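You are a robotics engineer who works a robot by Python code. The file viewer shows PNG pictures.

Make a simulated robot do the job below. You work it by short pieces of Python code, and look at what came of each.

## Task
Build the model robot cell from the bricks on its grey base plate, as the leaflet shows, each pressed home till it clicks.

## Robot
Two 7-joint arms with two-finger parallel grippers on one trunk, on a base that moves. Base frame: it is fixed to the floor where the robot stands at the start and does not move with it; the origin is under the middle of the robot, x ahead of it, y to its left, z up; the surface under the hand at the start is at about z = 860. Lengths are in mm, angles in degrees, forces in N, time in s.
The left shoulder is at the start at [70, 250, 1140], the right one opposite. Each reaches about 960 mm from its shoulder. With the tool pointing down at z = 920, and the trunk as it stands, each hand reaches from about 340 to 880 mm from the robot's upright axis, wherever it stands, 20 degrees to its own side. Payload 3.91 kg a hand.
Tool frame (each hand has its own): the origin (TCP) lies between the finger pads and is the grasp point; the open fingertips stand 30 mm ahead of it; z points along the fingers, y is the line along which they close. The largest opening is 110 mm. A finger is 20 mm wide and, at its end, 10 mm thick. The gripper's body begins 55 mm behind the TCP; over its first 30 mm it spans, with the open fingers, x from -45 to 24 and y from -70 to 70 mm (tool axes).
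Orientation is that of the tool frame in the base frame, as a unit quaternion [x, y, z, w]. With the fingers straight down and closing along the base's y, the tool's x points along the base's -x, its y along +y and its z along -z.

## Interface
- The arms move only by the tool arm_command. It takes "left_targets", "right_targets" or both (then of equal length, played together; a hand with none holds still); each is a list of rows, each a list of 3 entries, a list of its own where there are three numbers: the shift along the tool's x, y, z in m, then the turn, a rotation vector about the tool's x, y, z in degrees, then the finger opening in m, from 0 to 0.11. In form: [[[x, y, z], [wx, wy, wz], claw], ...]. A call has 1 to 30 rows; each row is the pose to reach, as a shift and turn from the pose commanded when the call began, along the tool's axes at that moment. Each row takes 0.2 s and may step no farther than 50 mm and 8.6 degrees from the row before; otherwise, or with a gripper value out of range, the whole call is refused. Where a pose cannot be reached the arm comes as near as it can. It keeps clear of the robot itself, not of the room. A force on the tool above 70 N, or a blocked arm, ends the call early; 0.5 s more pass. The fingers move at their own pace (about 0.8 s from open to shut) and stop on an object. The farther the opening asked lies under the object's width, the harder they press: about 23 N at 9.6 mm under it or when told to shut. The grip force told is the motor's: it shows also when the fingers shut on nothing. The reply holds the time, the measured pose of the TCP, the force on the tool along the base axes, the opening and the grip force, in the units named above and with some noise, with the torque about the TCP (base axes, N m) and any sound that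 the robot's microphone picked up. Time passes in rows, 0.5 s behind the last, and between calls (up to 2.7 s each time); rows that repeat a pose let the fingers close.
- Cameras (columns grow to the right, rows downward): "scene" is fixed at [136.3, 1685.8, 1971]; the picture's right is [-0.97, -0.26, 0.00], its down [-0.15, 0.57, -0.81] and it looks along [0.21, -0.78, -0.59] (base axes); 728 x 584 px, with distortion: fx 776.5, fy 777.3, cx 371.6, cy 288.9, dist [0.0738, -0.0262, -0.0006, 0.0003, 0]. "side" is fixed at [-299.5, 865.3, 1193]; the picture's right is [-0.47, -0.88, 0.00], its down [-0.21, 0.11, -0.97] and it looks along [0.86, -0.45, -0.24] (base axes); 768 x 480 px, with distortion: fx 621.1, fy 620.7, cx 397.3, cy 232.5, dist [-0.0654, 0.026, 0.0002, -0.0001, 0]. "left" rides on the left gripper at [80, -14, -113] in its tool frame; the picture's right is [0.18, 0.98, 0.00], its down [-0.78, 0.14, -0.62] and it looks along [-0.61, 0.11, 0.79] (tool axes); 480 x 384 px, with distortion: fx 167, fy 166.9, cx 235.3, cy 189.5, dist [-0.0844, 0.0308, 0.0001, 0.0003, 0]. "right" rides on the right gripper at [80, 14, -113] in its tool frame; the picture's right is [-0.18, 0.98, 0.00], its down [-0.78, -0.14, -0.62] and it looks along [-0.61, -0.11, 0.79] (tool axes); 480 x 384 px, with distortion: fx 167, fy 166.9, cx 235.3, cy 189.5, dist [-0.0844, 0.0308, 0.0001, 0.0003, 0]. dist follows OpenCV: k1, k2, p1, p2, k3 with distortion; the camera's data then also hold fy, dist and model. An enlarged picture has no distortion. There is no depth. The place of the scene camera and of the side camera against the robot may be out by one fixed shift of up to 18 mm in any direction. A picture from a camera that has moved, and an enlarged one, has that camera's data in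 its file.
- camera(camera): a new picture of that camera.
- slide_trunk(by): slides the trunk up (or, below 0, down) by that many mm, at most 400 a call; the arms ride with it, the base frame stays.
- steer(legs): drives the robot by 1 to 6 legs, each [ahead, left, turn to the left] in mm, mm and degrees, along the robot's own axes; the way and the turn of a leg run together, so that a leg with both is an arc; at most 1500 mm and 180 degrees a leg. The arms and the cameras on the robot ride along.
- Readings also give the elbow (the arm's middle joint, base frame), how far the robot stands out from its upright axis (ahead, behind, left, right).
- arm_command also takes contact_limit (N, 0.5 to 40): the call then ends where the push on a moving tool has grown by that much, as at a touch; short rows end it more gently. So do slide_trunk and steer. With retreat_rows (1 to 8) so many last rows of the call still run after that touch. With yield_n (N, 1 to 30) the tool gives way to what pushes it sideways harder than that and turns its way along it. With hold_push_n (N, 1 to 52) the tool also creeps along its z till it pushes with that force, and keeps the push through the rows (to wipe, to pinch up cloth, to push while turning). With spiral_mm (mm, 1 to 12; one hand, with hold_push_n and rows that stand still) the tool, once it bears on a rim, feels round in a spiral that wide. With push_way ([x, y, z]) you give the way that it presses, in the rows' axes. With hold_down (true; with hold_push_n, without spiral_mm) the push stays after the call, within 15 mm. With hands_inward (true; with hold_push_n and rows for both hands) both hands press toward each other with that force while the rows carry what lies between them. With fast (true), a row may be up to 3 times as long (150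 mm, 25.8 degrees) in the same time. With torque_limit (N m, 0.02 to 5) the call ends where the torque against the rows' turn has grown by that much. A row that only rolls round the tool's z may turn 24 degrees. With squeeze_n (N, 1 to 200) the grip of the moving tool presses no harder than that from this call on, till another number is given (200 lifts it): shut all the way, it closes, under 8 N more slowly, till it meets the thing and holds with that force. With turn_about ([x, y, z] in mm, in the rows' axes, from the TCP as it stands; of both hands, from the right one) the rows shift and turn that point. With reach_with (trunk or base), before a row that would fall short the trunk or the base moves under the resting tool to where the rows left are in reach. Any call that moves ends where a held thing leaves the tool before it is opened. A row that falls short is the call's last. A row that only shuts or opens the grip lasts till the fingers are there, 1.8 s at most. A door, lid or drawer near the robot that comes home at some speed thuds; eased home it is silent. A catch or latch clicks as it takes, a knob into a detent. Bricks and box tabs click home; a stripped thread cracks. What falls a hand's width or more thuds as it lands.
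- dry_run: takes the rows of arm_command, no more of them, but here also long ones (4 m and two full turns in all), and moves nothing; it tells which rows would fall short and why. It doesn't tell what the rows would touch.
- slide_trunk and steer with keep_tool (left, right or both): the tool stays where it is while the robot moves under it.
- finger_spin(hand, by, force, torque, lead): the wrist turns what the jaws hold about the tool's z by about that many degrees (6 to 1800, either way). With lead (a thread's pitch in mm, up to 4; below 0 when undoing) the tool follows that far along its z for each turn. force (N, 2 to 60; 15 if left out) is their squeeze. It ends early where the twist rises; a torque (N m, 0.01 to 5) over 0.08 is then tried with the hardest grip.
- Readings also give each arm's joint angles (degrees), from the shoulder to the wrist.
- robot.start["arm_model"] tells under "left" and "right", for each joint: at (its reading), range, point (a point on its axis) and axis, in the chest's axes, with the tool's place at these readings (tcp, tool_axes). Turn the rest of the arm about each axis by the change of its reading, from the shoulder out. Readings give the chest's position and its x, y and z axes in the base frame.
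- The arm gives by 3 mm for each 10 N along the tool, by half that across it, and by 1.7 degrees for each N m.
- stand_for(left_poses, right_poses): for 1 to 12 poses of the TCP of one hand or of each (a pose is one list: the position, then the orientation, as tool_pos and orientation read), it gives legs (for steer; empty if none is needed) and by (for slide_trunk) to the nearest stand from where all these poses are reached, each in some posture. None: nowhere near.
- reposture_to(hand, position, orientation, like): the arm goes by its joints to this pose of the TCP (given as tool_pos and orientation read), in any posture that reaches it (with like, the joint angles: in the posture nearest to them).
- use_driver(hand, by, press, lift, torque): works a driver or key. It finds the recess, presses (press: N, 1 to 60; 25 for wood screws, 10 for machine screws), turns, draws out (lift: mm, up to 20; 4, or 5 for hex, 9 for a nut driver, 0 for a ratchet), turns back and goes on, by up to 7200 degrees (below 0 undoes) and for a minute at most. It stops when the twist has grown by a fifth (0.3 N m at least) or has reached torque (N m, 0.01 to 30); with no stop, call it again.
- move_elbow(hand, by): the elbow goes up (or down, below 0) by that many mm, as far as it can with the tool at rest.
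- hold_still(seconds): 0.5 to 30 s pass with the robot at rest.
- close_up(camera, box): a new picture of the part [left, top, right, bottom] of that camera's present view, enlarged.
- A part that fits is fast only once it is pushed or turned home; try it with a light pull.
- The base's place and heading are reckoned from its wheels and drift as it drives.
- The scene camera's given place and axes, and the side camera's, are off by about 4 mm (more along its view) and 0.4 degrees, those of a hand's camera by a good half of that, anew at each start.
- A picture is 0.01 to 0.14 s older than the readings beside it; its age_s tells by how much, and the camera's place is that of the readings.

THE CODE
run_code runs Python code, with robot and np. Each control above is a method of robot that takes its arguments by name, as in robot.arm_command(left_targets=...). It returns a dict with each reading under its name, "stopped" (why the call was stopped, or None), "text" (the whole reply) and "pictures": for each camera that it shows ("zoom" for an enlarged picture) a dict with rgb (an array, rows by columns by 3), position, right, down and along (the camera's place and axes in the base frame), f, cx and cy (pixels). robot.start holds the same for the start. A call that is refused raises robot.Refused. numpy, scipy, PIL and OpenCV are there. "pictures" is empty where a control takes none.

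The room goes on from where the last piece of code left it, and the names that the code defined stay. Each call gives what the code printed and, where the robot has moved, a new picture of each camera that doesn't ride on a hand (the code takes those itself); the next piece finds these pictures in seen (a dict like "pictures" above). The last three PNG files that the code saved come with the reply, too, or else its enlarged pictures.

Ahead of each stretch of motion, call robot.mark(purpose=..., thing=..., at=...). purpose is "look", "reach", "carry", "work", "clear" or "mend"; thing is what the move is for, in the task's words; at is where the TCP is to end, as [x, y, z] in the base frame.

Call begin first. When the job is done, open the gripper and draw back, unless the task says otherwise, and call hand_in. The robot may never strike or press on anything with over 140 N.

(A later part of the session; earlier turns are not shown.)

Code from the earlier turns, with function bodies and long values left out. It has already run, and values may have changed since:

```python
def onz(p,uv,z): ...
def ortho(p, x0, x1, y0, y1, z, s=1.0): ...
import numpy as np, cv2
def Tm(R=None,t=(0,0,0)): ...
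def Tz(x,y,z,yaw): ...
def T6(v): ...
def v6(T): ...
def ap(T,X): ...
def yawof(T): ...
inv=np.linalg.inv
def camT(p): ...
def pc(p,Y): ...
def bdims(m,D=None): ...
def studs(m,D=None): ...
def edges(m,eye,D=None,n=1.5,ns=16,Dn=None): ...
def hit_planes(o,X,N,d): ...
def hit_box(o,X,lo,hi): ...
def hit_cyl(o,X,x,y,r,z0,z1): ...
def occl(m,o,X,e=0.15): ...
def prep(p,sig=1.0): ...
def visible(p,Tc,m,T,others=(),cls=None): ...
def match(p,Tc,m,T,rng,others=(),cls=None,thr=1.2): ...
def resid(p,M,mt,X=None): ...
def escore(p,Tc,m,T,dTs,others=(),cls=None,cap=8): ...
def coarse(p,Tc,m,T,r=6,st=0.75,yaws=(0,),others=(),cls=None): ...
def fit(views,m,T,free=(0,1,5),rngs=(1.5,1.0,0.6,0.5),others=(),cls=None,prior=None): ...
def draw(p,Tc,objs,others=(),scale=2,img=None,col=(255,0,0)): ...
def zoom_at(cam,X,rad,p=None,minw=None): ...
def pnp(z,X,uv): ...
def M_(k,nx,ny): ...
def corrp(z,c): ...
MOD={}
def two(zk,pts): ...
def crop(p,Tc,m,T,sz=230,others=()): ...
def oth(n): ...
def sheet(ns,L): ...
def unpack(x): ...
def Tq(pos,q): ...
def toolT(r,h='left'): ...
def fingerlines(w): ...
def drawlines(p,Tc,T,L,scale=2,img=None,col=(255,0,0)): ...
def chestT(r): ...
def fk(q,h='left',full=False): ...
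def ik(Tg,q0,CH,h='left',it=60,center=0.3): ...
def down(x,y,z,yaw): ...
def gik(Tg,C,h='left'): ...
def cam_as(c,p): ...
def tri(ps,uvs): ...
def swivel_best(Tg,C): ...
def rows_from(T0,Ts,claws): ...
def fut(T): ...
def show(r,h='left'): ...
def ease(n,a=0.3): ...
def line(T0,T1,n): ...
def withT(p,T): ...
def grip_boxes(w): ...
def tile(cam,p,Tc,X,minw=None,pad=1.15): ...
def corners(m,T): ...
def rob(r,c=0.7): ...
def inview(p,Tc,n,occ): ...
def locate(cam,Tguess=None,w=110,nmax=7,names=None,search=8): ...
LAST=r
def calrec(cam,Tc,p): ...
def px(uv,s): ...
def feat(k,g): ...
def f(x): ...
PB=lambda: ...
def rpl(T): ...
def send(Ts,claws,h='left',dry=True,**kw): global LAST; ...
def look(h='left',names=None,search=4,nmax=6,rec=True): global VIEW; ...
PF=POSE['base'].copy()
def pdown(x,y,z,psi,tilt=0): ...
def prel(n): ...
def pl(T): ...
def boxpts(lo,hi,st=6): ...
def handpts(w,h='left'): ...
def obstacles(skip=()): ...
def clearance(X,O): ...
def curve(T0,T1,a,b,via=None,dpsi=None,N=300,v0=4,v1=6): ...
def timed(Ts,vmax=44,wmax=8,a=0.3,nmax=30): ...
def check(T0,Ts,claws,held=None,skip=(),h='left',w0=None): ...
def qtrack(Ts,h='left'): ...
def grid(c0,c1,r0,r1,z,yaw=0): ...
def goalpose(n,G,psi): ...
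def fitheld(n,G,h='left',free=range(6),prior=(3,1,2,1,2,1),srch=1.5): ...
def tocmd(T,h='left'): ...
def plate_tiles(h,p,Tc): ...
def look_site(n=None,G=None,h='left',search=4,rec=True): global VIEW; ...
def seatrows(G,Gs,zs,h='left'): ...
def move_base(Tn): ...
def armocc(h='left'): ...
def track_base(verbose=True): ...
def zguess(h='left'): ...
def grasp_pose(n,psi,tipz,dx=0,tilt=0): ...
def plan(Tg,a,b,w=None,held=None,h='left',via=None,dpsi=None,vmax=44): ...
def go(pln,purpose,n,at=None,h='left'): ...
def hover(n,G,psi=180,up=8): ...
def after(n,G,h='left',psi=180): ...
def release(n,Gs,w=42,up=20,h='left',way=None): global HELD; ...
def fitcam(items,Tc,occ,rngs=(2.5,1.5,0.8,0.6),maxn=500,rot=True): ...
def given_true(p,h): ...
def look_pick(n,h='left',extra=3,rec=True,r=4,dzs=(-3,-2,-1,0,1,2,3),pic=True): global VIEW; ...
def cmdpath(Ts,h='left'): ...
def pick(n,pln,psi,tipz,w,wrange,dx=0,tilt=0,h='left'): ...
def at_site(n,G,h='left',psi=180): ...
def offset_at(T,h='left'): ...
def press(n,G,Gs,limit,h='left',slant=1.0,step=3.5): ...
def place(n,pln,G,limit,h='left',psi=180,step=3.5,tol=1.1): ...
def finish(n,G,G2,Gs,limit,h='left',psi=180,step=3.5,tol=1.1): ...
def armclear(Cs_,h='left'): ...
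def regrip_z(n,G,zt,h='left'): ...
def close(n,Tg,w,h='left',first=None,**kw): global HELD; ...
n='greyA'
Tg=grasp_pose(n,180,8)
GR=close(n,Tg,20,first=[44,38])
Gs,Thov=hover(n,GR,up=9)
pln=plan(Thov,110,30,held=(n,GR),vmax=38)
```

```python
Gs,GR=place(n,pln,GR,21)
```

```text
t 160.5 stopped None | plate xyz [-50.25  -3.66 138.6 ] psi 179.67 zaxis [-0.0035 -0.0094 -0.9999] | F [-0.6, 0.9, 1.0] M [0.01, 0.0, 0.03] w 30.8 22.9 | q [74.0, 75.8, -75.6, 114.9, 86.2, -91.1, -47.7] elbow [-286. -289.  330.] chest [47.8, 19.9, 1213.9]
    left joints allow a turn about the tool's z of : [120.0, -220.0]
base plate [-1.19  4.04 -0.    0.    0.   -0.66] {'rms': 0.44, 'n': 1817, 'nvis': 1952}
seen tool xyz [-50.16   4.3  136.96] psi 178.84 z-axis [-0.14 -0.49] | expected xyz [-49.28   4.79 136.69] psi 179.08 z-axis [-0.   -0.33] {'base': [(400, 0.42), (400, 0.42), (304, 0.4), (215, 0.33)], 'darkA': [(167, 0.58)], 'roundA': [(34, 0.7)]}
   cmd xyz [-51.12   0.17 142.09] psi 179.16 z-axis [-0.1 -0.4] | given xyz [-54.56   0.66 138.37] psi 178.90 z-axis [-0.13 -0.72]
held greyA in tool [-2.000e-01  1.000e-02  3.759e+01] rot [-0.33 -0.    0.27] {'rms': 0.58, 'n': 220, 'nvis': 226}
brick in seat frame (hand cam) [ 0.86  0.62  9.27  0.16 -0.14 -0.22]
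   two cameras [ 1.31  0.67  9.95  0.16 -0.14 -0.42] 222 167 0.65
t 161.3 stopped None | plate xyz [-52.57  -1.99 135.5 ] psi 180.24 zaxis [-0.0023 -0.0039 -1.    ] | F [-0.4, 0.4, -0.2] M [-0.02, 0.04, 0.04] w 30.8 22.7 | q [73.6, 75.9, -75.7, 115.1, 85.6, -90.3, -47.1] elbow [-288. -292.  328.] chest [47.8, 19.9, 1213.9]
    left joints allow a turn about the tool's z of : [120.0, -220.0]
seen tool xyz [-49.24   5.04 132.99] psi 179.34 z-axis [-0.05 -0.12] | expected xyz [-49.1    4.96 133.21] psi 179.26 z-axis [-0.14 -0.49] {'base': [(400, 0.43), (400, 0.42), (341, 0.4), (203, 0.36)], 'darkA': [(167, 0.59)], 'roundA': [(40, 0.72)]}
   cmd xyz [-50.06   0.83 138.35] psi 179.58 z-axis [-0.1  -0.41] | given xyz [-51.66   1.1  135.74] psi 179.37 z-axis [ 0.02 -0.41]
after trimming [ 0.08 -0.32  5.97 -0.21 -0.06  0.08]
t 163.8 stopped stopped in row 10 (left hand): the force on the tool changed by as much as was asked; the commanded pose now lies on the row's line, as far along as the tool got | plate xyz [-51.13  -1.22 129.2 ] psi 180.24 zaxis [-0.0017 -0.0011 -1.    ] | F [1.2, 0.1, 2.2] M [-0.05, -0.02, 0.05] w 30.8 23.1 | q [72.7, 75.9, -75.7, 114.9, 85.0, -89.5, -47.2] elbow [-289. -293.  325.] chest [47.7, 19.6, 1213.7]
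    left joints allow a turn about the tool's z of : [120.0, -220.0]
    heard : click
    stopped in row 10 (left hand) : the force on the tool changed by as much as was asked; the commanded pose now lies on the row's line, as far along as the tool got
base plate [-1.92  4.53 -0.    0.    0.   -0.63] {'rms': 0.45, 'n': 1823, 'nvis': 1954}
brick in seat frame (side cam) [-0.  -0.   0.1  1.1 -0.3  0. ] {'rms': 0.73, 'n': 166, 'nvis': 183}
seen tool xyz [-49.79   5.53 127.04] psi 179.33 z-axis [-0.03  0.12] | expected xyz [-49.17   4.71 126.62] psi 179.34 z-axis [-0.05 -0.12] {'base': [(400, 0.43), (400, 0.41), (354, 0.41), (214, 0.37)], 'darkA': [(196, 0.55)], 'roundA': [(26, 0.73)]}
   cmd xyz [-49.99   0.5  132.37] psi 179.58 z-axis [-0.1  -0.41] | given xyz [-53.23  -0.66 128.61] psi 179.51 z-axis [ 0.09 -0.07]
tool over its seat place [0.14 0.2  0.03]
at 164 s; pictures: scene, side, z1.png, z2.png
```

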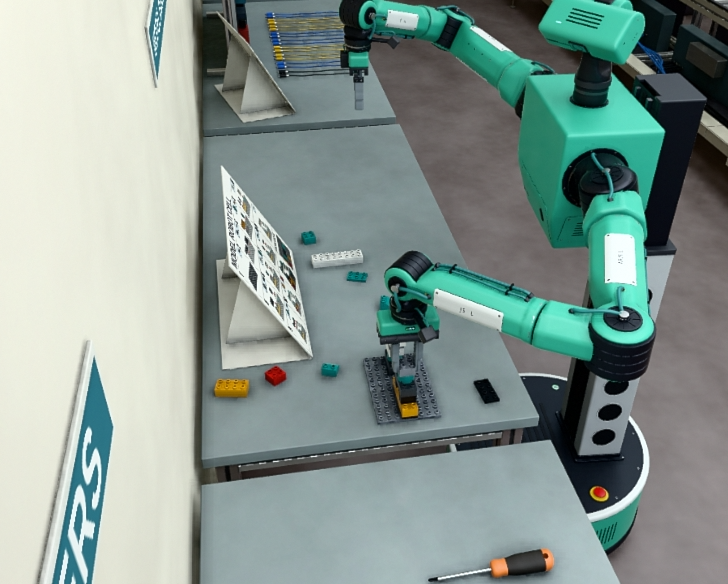

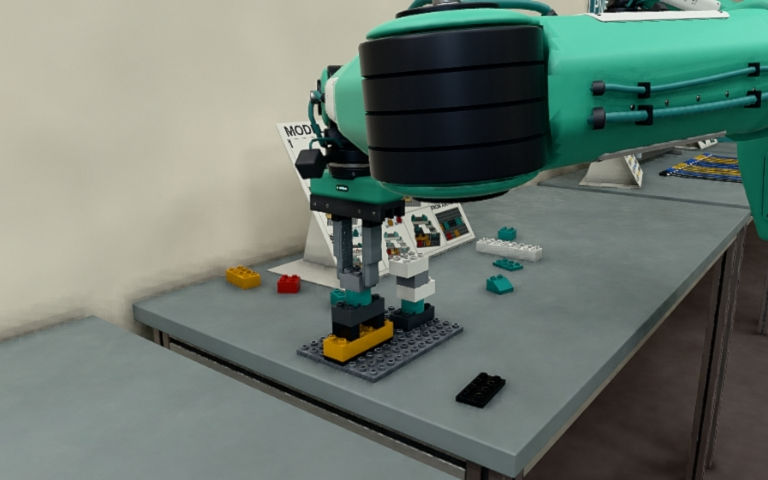

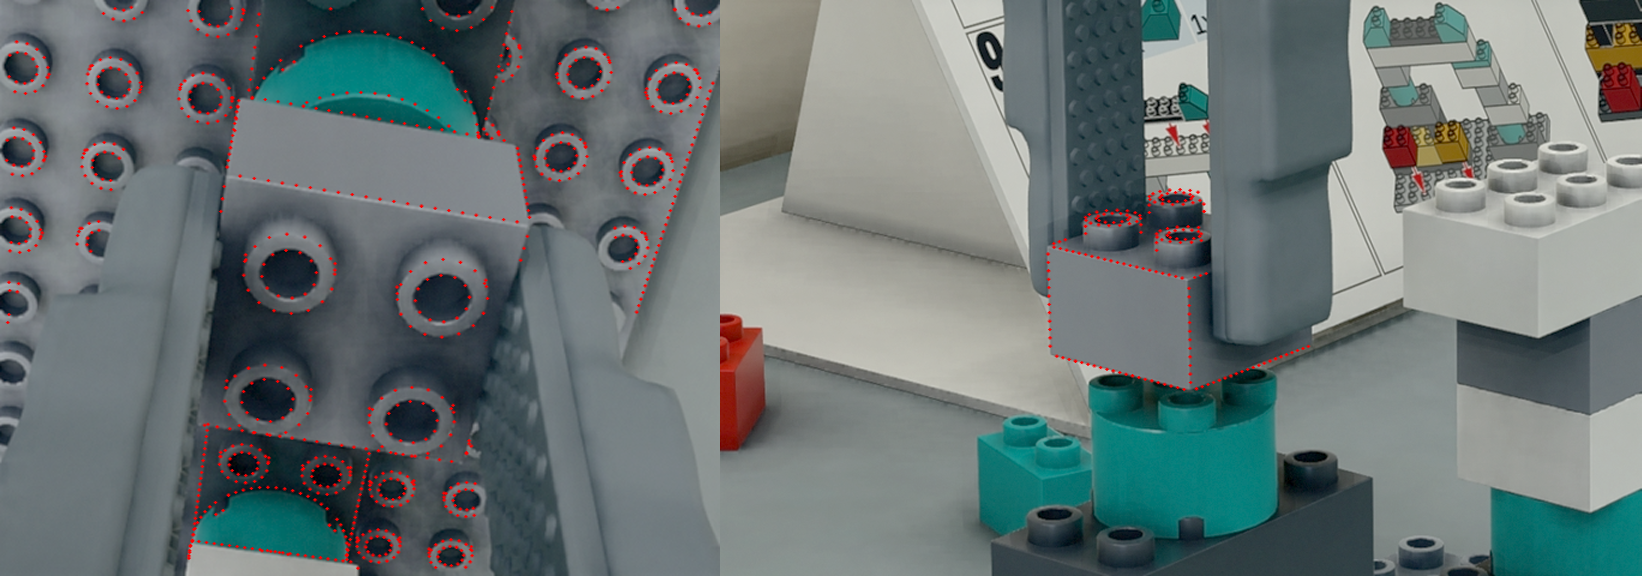

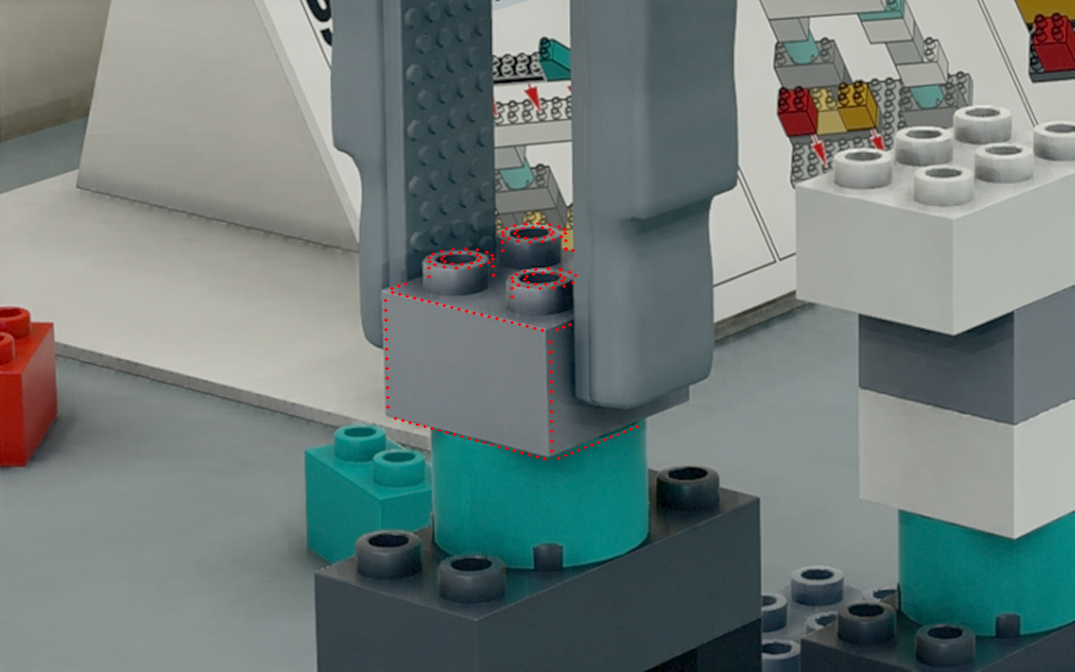

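```python
release(n,Gs,w=42,up=26)
n='tealp';Tg=grasp_pose(n,230,6.4+1.5,dx=-8);pln=plan(Tg,28,105,w=42);armclear(pln[1])
```

```text
t 165.3 stopped None | plate xyz [-49.7  -2.1 154. ] psi 180.21 zaxis [-0.0035 -0.0094 -1.    ] | F [0.1, -0.6, 0.1] M [0.01, 0.0, -0.02] w 41.6 0.0 | q [74.6, 75.7, -73.8, 115.0, 87.3, -93.2, -47.1] elbow [-286. -289.  333.] chest [47.7, 19.8, 1213.9]
    left joints allow a turn about the tool's z of : [120.0, -220.0]
base plate [-2.02  4.19 -0.    0.    0.   -0.59] {'rms': 0.44, 'n': 1805, 'nvis': 1953}
seen tool xyz [-49.45   4.41 152.56] psi 179.41 z-axis [-0.07 -0.22] | expected xyz [-49.17   4.71 151.93] psi 179.33 z-axis [-0.03  0.12] {'base': [(400, 0.4), (400, 0.41), (400, 0.43), (400, 0.38)], 'darkA': [(171, 0.6)], 'roundA': [(20, 0.8)], 'greyA': [(284, 0.54)]}
   cmd xyz [-49.99   0.5  157.29] psi 179.58 z-axis [-0.1  -0.41] | given xyz [-52.67   0.28 154.39] psi 179.53 z-axis [ 0.02 -0.61]
offset now [ 0.53  3.91 -4.73] at hover [ 0.82  4.21 -5.36]
greyA let go, in seat frame [ 0.   -0.    0.26  1.68  0.18  0.  ] {'rms': 0.6, 'n': 227, 'nvis': 252}
16 rows to xyz [403.87  37.77  37.9 ] psi 251.12 z-axis [0. 0.]
clear: 13 greyA, 24 greyA, 32 greyA, 36 whiteA, 33 whiteA, 33 whiteA, 55 whiteA, 89 whiteA, 102 slopeB, 100 slopeB, 104 slopeB, 91 tealp, 54 white28, 26 tealp, 7 tealp, 5 tealp
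ik: worst err 0.0, least margin 19 at row 3, end q [ 79.  14. -95.  90.  80. -83.  63.]
every row is in reach
arm axis clears by 128 (whiteA); last elbow [ 40. -48. 232.]
at 165 s; pictures: scene, side, z2.png
```

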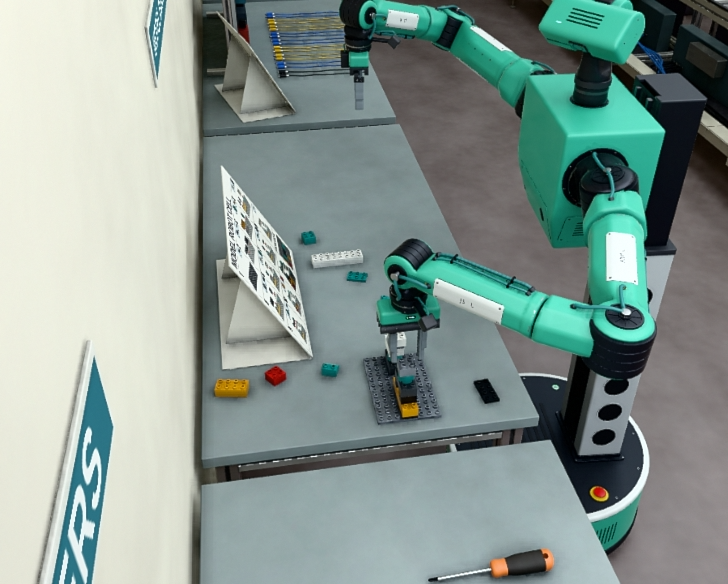

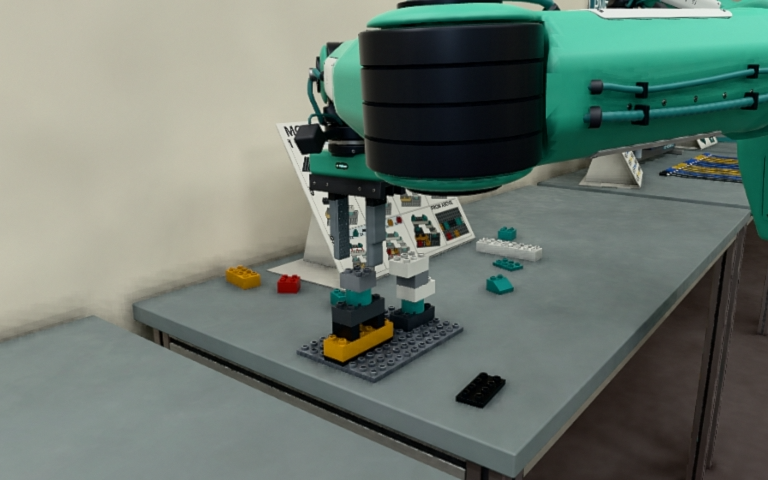

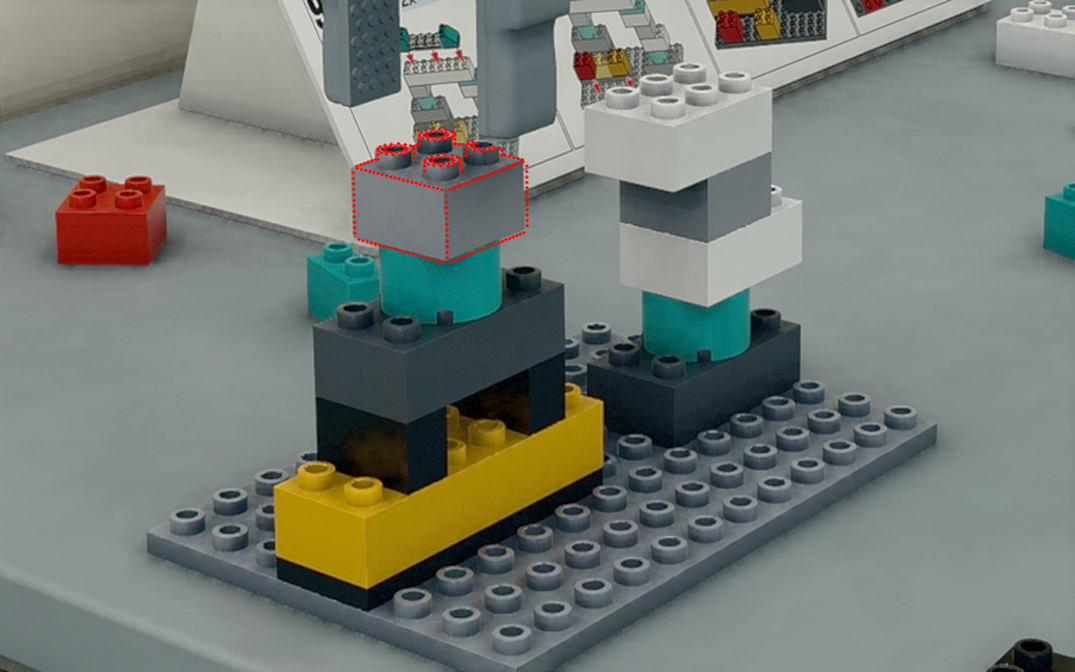

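```python
GR=pick(n,pln,230,6.4+0.9,18,(23,26.5),dx=-8)
Gs,Thov=hover(n,GR,up=9);pln=plan(Thov,125,35,held=(n,GR));armclear(pln[1])
```

```text
t 169.5 stopped None | plate xyz [401.62  37.32  38.6 ] psi 251.82 zaxis [ 1.9e-03 -7.0e-04 -1.0e+00] | F [-0.1, -0.9, -1.1] M [0.02, 0.02, 0.01] w 41.6 0.0 | q [70.6, 13.8, -83.7, 90.2, 71.1, -91.3, 60.9] elbow [ 38. -54. 225.] chest [47.8, 18.4, 1214.7]
    left joints allow a turn about the tool's z of : [230.0, -120.0]
seen tool xyz [403.02  38.85  36.21] psi 250.99 z-axis [0.04 0.02] | expected xyz [403.87  37.77  37.9 ] psi 251.12 z-axis [ 0. -0.] {'tealp': [(300, 0.5)], 'slopeB': [(207, 0.64)]}
   cmd xyz [400.77  36.04  43.26] psi 251.21 z-axis [ 0.04 -0.12] | given xyz [398.19  37.84  37.79] psi 251.18 z-axis [0.15 0.04]
held tealp in tool [ 8.82 -1.16 36.21] rot [-0.03 -0.03  0.01] {'rms': 0.51, 'n': 357, 'nvis': 360}
left to go [-0.67 -1.25  1.09]
t 170.9 stopped None | plate xyz [400.75  36.84  38.5 ] psi 251.71 zaxis [-0.0029 -0.0074 -1.    ] | F [0.4, 0.0, -1.1] M [0.01, 0.01, 0.04] w 25.0 14.2 | q [70.7, 13.6, -83.6, 90.1, 71.3, -91.6, 61.0] elbow [ 42. -53. 223.] chest [47.9, 18.4, 1214.7]
    left_mean force : [-0.11, 0.06, -0.04]
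    right_mean force : [-0.02, 0.04, -0.27]
    left joints allow a turn about the tool's z of : [230.0, -120.0]
seen tool xyz [403.75  37.67  37.3 ] psi 250.93 z-axis [-0.08 -0.01] | expected xyz [403.88  37.71  37.3 ] psi 250.99 z-axis [0.04 0.02] {'tealp': [(286, 0.5)], 'slopeB': [(206, 0.68)]}
   cmd xyz [401.62  34.9   44.34] psi 251.21 z-axis [ 0.04 -0.12] | given xyz [399.54  37.94  39.82] psi 251.12 z-axis [0.03 0.01]
held tealp in tool [ 7.83 -0.14 37.3 ] rot [0.08 0.04 0.09] {'rms': 0.51, 'n': 287, 'nvis': 293}
grip [ 7.83 -0.14 37.3 ]
15 rows to xyz [ 61.84   3.61 149.19] psi 179.32 z-axis [-0.04  0.08]
clear: 4 table, 19 table, 46 white28, 74 white28, 107 slopeB, 107 slopeB, 108 slopeB, 110 slopeB, 101 whiteA, 67 whiteA, 41 whiteA, 36 whiteA, 31 whiteA, 13 whiteA, 5 whiteA
ik: worst err 0.0, least margin 19 at row 4, end q [ 88.  64. -90. 119.  89. -89. -31.]
every row is in reach
arm axis clears by 131 (whiteA); last elbow [-246. -205.  311.]
at 171 s; pictures: scene, side, z1.png
```

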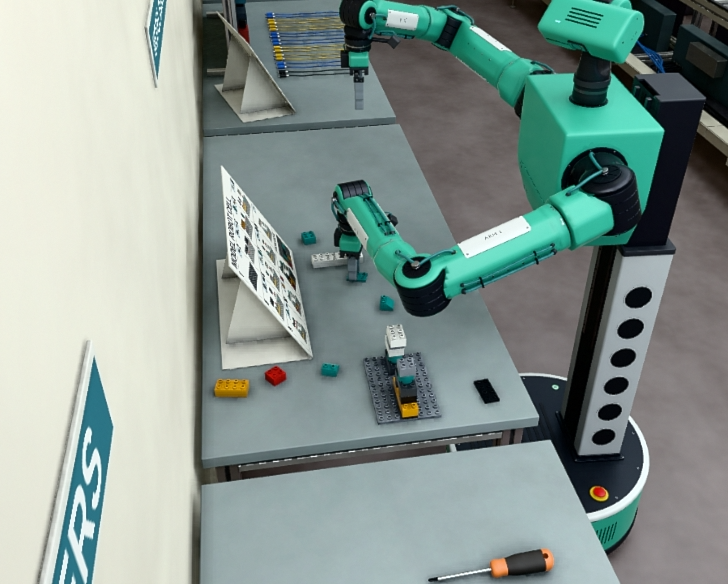

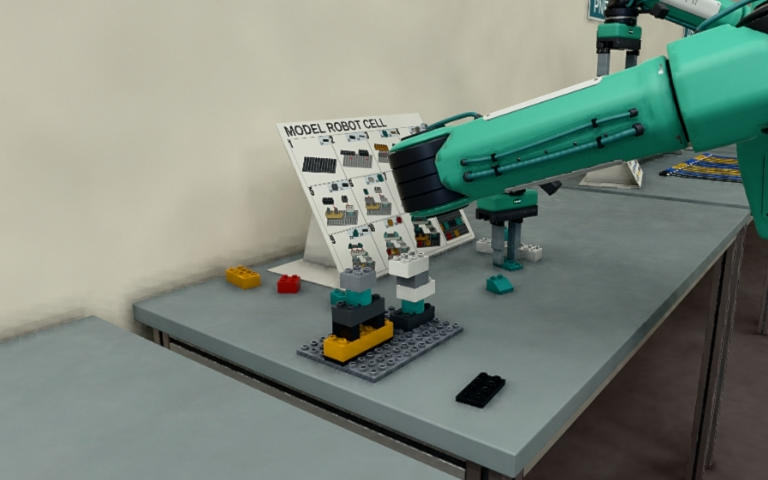

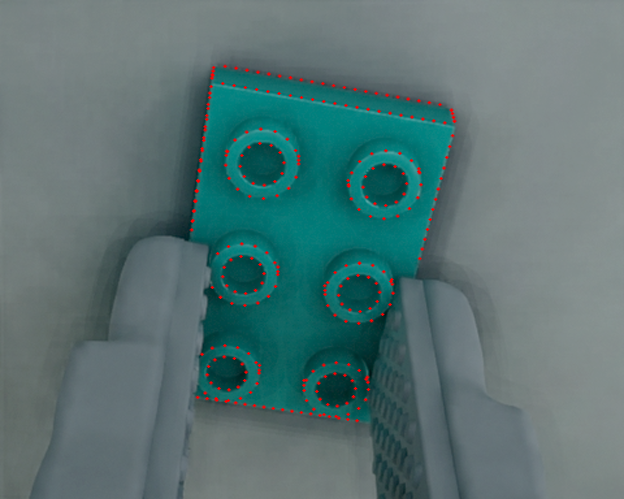

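```python
Gs,GR=place(n,pln,GR,28)
```

```text
t 174.9 stopped None | plate xyz [ 60.46  -3.71 151.9 ] psi 180.17 zaxis [-0.0055  0.0012 -1.    ] | F [-0.3, 0.5, -0.1] M [0.0, 0.04, 0.0] w 25.0 13.8 | q [74.3, 62.9, -73.5, 119.3, 84.7, -95.7, -30.7] elbow [-246. -210.  310.] chest [47.1, 18.7, 1214.5]
    left joints allow a turn about the tool's z of : [140.0, -200.0]
base plate [-1.99  4.2  -0.    0.    0.   -0.6 ] {'rms': 0.44, 'n': 1820, 'nvis': 1952}
seen tool xyz [ 61.15   2.17 149.82] psi 179.41 z-axis [-0.1   0.35] | expected xyz [ 61.84   3.61 149.19] psi 179.32 z-axis [-0.04  0.08] {'base': [(400, 0.47), (400, 0.43), (400, 0.38), (400, 0.38)], 'darkA': [(158, 0.62)], 'whiteA': [(74, 0.53)], 'roundA': [(28, 0.49)], 'greyA': [(247, 0.69)]}
   cmd xyz [ 60.72  -0.44 156.24] psi 179.40 z-axis [-0.14  0.  ] | given xyz [ 58.17  -0.65 152.02] psi 179.53 z-axis [-0.11 -0.15]
held tealp in tool [ 7.81 -0.17 37.3 ] rot [0.08 0.04 0.12] {'rms': 0.55, 'n': 291, 'nvis': 293}
brick in seat frame (hand cam) [ 0.72  1.31  9.63 -0.27 -0.06  0.13]
   two cameras [ 1.01  1.32 10.11 -0.27 -0.06  0.1 ] 291 238 0.66
t 175.7 stopped None | plate xyz [ 61.69  -1.21 148.5 ] psi 180.18 zaxis [-0.0055  0.0012 -1.    ] | F [0.6, 0.6, 0.5] M [-0.01, 0.01, 0.0] w 25.0 13.7 | q [74.0, 62.7, -73.7, 118.9, 84.3, -95.5, -30.8] elbow [-241. -209.  311.] chest [47.0, 18.7, 1214.5]
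    left joints allow a turn about the tool's z of : [140.0, -200.0]
seen tool xyz [ 61.95   4.11 146.43] psi 179.40 z-axis [-0.09  0.32] | expected xyz [ 61.92   3.48 145.91] psi 179.41 z-axis [-0.1   0.35] {'base': [(400, 0.48), (400, 0.45), (400, 0.38), (400, 0.39)], 'darkA': [(99, 0.56)], 'whiteA': [(109, 0.57)], 'roundA': [(14, 0.29)], 'greyA': [(228, 0.69)]}
   cmd xyz [ 61.49   0.88 152.33] psi 179.40 z-axis [-0.14  0.  ] | given xyz [ 58.68   1.66 148.75] psi 179.49 z-axis [-0.17 -0.09]
after trimming [-0.03 -0.61  6.72 -0.24 -0.05  0.09]
t 178.3 stopped stopped in row 11 (left hand): the force on the tool changed by as much as was asked; the commanded pose now lies on the row's line, as far along as the tool got | plate xyz [ 61.91   1.44 140.6 ] psi 180.18 zaxis [-0.0022  0.0034 -1.    ] | F [1.0, -0.3, 2.5] M [-0.02, -0.06, -0.03] w 25.0 13.9 | q [73.1, 62.6, -73.6, 118.7, 83.5, -94.8, -31.0] elbow [-240. -211.  305.] chest [47.0, 18.4, 1214.2]
    left joints allow a turn about the tool's z of : [140.0, -200.0]
    heard : click
    stopped in row 11 (left hand) : the force on the tool changed by as much as was asked; the commanded pose now lies on the row's line, as far along as the tool got
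base plate [-1.32  5.82 -0.    0.    0.   -0.49] {'rms': 0.43, 'n': 1790, 'nvis': 1946}
brick in seat frame (side cam) [-0.    0.   -0.02  0.59  0.23 -0.  ] {'rms': 0.63, 'n': 228, 'nvis': 244}
seen tool xyz [ 62.43   4.81 139.02] psi 179.36 z-axis [0.02 0.5 ] | expected xyz [ 61.9    3.49 139.11] psi 179.40 z-axis [-0.09  0.32] {'base': [(400, 0.47), (400, 0.44), (400, 0.36), (400, 0.38)], 'darkA': [(152, 0.54)], 'whiteA': [(70, 0.65)], 'roundA': [(26, 0.37)], 'greyA': [(213, 0.68)]}
   cmd xyz [ 61.45   0.26 145.61] psi 179.40 z-axis [-0.14  0.  ] | given xyz [ 59.3    1.49 141.  ] psi 179.47 z-axis [-0.02  0.08]
tool over its seat place [-0.13 -0.58 -0.7 ]
at 178 s; pictures: scene, side, z1.png, z2.png
```

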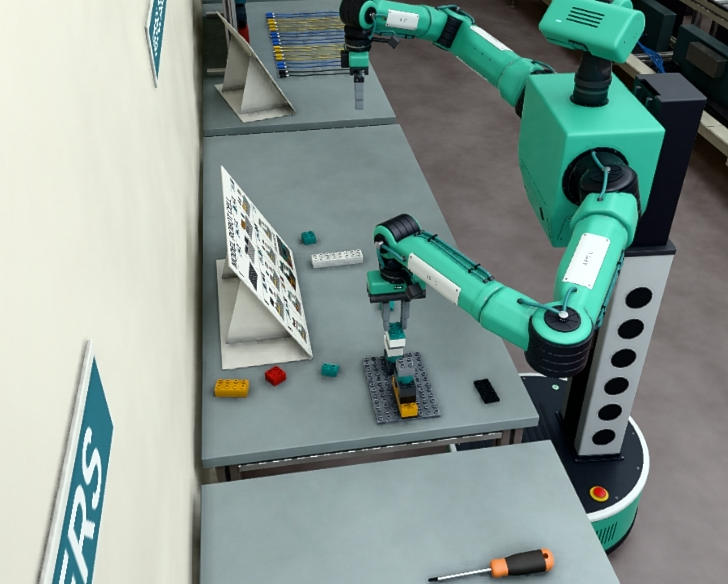

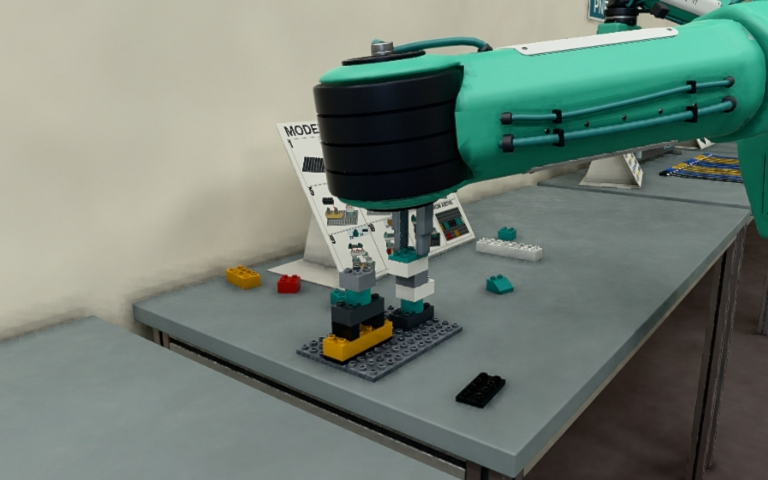

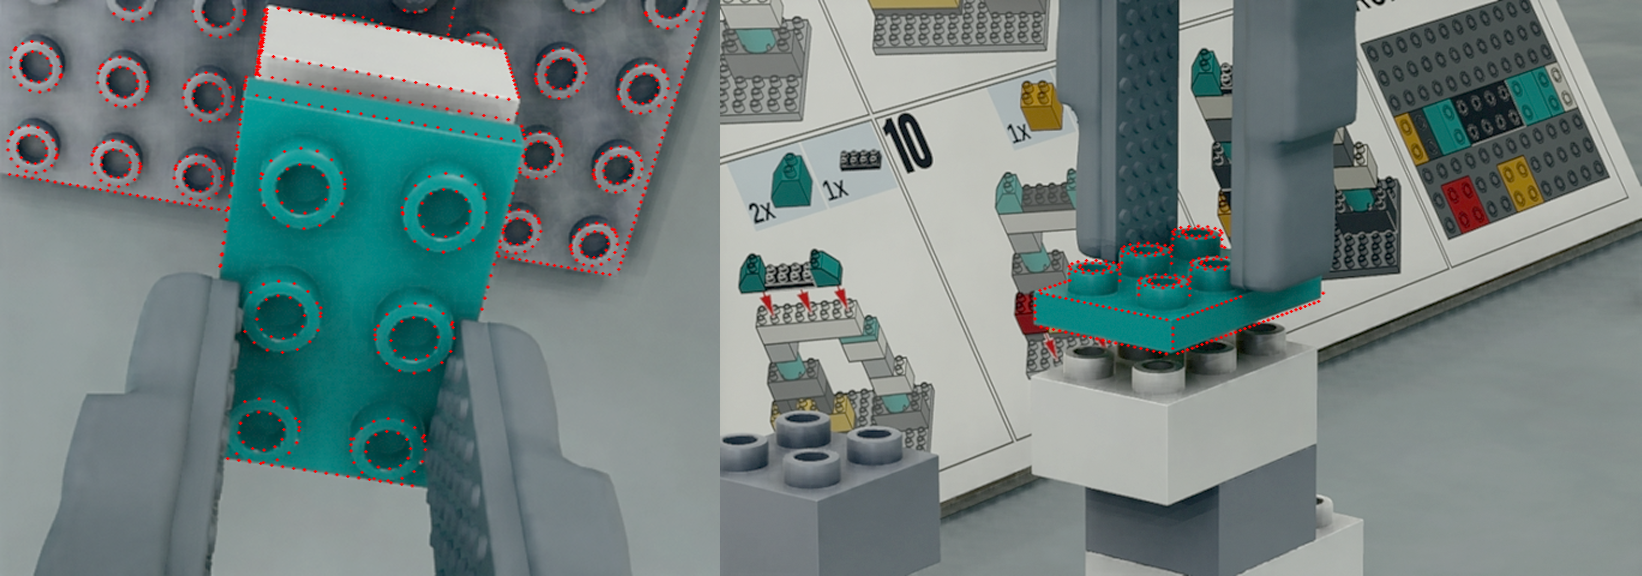

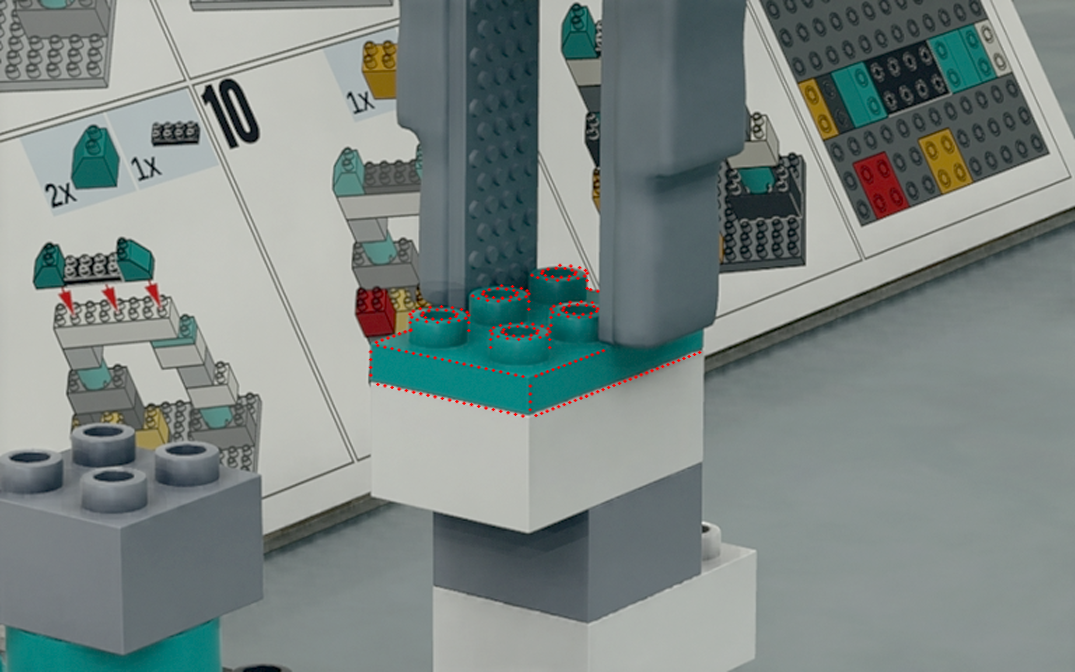

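```python
import inspect
np.set_printoptions(suppress=True,precision=2,linewidth=160)
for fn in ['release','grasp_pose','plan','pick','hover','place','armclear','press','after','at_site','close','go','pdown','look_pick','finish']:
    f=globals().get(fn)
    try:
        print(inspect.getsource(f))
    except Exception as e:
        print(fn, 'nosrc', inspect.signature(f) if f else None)
```

```text
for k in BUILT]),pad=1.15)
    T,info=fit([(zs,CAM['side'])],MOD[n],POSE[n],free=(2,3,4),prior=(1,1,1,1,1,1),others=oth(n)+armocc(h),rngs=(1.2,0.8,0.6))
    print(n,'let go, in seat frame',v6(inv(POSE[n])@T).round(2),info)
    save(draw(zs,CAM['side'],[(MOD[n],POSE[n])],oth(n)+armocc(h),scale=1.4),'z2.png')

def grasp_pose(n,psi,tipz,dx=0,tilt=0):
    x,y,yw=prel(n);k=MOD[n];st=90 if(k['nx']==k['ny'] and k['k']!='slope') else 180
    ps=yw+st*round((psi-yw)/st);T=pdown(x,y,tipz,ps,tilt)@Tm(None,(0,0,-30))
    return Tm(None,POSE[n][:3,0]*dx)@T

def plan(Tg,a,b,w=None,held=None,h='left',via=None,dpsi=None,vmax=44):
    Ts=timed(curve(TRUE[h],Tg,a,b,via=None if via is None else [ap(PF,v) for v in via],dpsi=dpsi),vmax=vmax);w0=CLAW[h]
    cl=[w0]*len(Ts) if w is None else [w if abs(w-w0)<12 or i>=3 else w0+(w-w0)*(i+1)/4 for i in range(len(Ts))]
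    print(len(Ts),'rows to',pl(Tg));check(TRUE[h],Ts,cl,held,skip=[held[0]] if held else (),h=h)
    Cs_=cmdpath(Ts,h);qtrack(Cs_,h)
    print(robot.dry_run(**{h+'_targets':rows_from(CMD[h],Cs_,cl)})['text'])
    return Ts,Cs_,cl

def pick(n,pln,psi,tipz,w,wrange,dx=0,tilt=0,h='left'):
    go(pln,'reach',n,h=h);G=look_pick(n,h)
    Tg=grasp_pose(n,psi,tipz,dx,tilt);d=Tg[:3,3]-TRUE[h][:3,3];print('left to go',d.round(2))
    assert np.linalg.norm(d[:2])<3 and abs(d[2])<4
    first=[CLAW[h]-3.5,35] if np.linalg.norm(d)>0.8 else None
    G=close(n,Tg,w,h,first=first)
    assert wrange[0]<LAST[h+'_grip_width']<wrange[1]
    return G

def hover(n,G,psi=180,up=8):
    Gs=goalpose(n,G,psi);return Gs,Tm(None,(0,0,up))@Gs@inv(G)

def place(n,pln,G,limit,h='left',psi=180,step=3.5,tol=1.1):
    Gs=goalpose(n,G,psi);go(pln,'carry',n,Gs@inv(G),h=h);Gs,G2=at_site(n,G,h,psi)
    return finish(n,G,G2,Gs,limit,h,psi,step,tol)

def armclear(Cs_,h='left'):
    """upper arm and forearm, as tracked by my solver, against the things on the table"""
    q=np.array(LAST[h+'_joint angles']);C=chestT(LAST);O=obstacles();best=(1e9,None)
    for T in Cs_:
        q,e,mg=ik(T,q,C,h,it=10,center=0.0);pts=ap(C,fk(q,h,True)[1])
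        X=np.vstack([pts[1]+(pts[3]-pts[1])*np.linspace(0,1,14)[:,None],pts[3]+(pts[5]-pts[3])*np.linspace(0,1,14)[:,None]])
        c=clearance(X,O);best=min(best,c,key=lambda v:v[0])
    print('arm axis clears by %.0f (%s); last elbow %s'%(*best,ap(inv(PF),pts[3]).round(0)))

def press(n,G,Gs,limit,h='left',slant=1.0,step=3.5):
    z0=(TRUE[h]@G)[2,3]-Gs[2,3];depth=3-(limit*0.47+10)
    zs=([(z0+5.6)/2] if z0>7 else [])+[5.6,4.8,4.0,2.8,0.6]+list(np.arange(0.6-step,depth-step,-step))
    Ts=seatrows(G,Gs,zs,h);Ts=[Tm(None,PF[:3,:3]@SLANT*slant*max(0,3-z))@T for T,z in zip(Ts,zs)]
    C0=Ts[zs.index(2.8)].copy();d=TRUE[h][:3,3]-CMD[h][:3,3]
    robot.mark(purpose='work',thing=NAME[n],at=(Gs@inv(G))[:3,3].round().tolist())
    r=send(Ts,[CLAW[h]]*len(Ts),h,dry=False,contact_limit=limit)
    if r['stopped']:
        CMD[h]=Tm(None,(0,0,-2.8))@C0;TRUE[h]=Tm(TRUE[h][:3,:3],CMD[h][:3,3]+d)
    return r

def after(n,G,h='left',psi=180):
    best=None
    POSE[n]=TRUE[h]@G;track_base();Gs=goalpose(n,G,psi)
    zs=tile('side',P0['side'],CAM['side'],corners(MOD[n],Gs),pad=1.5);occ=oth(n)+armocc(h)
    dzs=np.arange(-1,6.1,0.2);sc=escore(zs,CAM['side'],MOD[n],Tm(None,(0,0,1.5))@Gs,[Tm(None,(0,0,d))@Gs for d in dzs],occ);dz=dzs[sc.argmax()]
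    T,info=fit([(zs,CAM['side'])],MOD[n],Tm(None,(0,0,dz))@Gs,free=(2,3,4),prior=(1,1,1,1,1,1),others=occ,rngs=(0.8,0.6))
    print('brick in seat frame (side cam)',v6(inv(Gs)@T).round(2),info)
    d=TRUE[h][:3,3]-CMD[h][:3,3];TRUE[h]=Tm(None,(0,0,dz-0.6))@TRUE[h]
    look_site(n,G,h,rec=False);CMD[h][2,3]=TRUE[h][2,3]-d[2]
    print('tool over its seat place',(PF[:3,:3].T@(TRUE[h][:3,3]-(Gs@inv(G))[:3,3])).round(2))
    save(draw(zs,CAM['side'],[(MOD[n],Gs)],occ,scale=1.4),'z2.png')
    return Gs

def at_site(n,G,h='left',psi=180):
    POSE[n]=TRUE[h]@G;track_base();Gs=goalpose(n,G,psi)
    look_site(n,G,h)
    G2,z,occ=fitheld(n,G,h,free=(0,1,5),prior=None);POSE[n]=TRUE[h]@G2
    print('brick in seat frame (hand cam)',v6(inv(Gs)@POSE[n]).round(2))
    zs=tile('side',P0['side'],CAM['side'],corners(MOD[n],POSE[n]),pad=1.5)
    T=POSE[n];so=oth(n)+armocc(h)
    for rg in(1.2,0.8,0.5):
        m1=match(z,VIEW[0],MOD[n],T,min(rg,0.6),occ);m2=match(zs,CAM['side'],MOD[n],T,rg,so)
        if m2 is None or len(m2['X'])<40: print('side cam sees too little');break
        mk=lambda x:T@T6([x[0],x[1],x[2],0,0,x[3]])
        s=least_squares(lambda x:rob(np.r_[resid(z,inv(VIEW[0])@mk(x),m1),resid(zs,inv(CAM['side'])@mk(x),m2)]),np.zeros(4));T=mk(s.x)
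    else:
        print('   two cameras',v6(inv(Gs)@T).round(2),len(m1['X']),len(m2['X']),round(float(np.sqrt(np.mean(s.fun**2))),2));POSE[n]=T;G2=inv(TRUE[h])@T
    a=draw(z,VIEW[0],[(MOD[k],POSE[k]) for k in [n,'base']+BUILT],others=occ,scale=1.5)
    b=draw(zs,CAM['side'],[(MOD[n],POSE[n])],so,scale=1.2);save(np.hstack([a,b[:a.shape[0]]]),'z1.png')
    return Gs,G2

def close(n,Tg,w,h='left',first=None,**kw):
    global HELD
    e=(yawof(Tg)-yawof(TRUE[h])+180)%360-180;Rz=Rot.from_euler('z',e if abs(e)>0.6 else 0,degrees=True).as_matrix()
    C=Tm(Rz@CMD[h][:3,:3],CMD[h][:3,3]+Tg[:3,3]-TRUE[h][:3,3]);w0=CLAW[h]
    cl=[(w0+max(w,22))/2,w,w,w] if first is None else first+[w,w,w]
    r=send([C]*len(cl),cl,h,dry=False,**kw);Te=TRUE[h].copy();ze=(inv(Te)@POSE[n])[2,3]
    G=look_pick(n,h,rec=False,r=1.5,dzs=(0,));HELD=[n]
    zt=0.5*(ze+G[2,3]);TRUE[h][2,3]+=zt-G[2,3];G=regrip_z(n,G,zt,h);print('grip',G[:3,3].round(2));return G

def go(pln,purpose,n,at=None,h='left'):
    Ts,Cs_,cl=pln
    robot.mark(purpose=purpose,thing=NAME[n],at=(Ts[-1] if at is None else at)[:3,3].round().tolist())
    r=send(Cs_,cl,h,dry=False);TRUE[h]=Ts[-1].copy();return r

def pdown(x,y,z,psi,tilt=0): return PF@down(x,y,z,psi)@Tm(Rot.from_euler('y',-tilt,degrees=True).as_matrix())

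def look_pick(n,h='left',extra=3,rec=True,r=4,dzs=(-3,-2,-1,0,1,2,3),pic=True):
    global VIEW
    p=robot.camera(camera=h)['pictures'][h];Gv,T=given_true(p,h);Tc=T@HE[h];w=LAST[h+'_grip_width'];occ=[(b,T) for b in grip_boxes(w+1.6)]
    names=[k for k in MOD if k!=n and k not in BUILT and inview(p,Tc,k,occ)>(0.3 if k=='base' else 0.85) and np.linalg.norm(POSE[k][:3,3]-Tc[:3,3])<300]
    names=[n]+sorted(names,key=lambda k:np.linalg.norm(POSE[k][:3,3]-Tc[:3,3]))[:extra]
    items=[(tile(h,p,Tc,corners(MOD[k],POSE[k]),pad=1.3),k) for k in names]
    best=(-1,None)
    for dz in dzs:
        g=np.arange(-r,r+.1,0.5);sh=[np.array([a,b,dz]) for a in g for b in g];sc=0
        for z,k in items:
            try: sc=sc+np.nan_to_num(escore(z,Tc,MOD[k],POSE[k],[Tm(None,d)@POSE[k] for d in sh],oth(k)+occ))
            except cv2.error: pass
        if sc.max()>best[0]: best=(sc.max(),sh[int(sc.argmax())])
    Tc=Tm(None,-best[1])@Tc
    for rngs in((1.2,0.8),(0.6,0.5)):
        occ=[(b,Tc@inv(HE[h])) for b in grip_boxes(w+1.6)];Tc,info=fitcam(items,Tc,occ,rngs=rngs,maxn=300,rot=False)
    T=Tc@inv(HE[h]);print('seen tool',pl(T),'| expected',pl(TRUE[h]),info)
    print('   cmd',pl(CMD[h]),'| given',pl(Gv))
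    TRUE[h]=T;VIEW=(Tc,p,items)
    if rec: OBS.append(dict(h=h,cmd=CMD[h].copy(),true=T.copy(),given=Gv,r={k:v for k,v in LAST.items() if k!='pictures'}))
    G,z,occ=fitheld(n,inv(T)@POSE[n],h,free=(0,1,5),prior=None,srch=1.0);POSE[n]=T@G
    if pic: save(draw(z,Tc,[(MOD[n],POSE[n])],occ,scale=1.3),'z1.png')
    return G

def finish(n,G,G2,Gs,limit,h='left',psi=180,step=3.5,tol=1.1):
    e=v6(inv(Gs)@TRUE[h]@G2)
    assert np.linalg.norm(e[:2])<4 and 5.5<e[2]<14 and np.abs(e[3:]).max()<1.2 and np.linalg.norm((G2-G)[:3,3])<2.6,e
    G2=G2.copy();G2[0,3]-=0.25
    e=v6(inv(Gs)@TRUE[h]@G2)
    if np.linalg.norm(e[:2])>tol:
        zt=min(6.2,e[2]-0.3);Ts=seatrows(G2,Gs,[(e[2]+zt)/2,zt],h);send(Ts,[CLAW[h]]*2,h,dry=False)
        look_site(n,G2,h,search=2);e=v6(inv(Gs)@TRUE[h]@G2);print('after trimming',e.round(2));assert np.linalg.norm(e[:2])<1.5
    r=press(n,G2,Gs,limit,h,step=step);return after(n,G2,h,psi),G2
at 178 s; pictures: none, as the robot has not moved
```

```python
release(n,Gs,w=42,up=20)
n='white28';print(prel(n),MOD[n])
Tg=grasp_pose(n,271,19.2+1.5);pln=plan(Tg,70,120,w=42);armclear(pln[1])
print(LAST['left_joint angles'],ap(inv(PF),np.array(LAST['left_elbow'])) if 'left_elbow' in LAST else LAST.keys())
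```

```text
t 180.1 stopped None | plate xyz [ 59.9   -2.55 160.9 ] psi 180.07 zaxis [-0.  0. -1.] | F [-0.2, 0.0, -1.1] M [0.01, -0.01, 0.0] w 42.0 0.2 | q [74.6, 62.6, -72.4, 119.1, 85.4, -96.8, -30.7] elbow [-242. -212.  310.] chest [47.1, 18.7, 1214.5]
    left joints allow a turn about the tool's z of : [140.0, -200.0]
base plate [-1.18  5.46 -0.    0.    0.   -0.65] {'rms': 0.44, 'n': 1837, 'nvis': 1950}
seen tool xyz [ 62.18   4.43 158.63] psi 179.42 z-axis [-0.01  0.21] | expected xyz [ 61.9    3.49 158.61] psi 179.36 z-axis [0.02 0.5 ] {'base': [(400, 0.44), (400, 0.43), (400, 0.38), (400, 0.38)], 'whiteA': [(140, 0.47)], 'roundA': [(26, 0.45)], 'greyA': [(245, 0.85)], 'tealp': [(360, 0.56)]}
   cmd xyz [ 61.45   0.26 164.5 ] psi 179.40 z-axis [-0.14  0.  ] | given xyz [ 58.39   1.93 160.63] psi 179.51 z-axis [0.01 0.1 ]
offset now [ 0.74  4.17 -5.87] at hover [ 0.46  3.23 -5.9 ]
tealp let go, in seat frame [-0.   -0.    0.13  0.28 -0.32  0.  ] {'rms': 0.53, 'n': 277, 'nvis': 325}
(np.float64(478.8541452192636), np.float64(68.99190274479349), np.float64(-88.80436887860137)) {'k': 'brick', 'nx': 8, 'ny': 2}
19 rows to xyz [478.85  68.99  50.7 ] psi 271.20 z-axis [0. 0.]
clear: 19 tealp, 31 tealp, 52 tealp, 70 tealp, 79 tealp, 91 tealp, 110 tealp, 134 tealp, 146 slopeB, 145 slopeB, 149 slopeB, 141 white28, 126 white28, 112 white28, 83 white28, 48 white28, 22 white28, 6 white28, 5 white28
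ik: worst err 0.0, least margin 14 at row 3, end q [ 84.   2. -98.  74.  86. -80.  79.]
every row is in reach
arm axis clears by 144 (tealp); last elbow [122. -44. 247.]
[74.6, 62.6, -72.4, 119.1, 85.4, -96.8, -30.7] [-245.22 -204.54  309.6 ]
at 180 s; pictures: scene, side, z2.png
```

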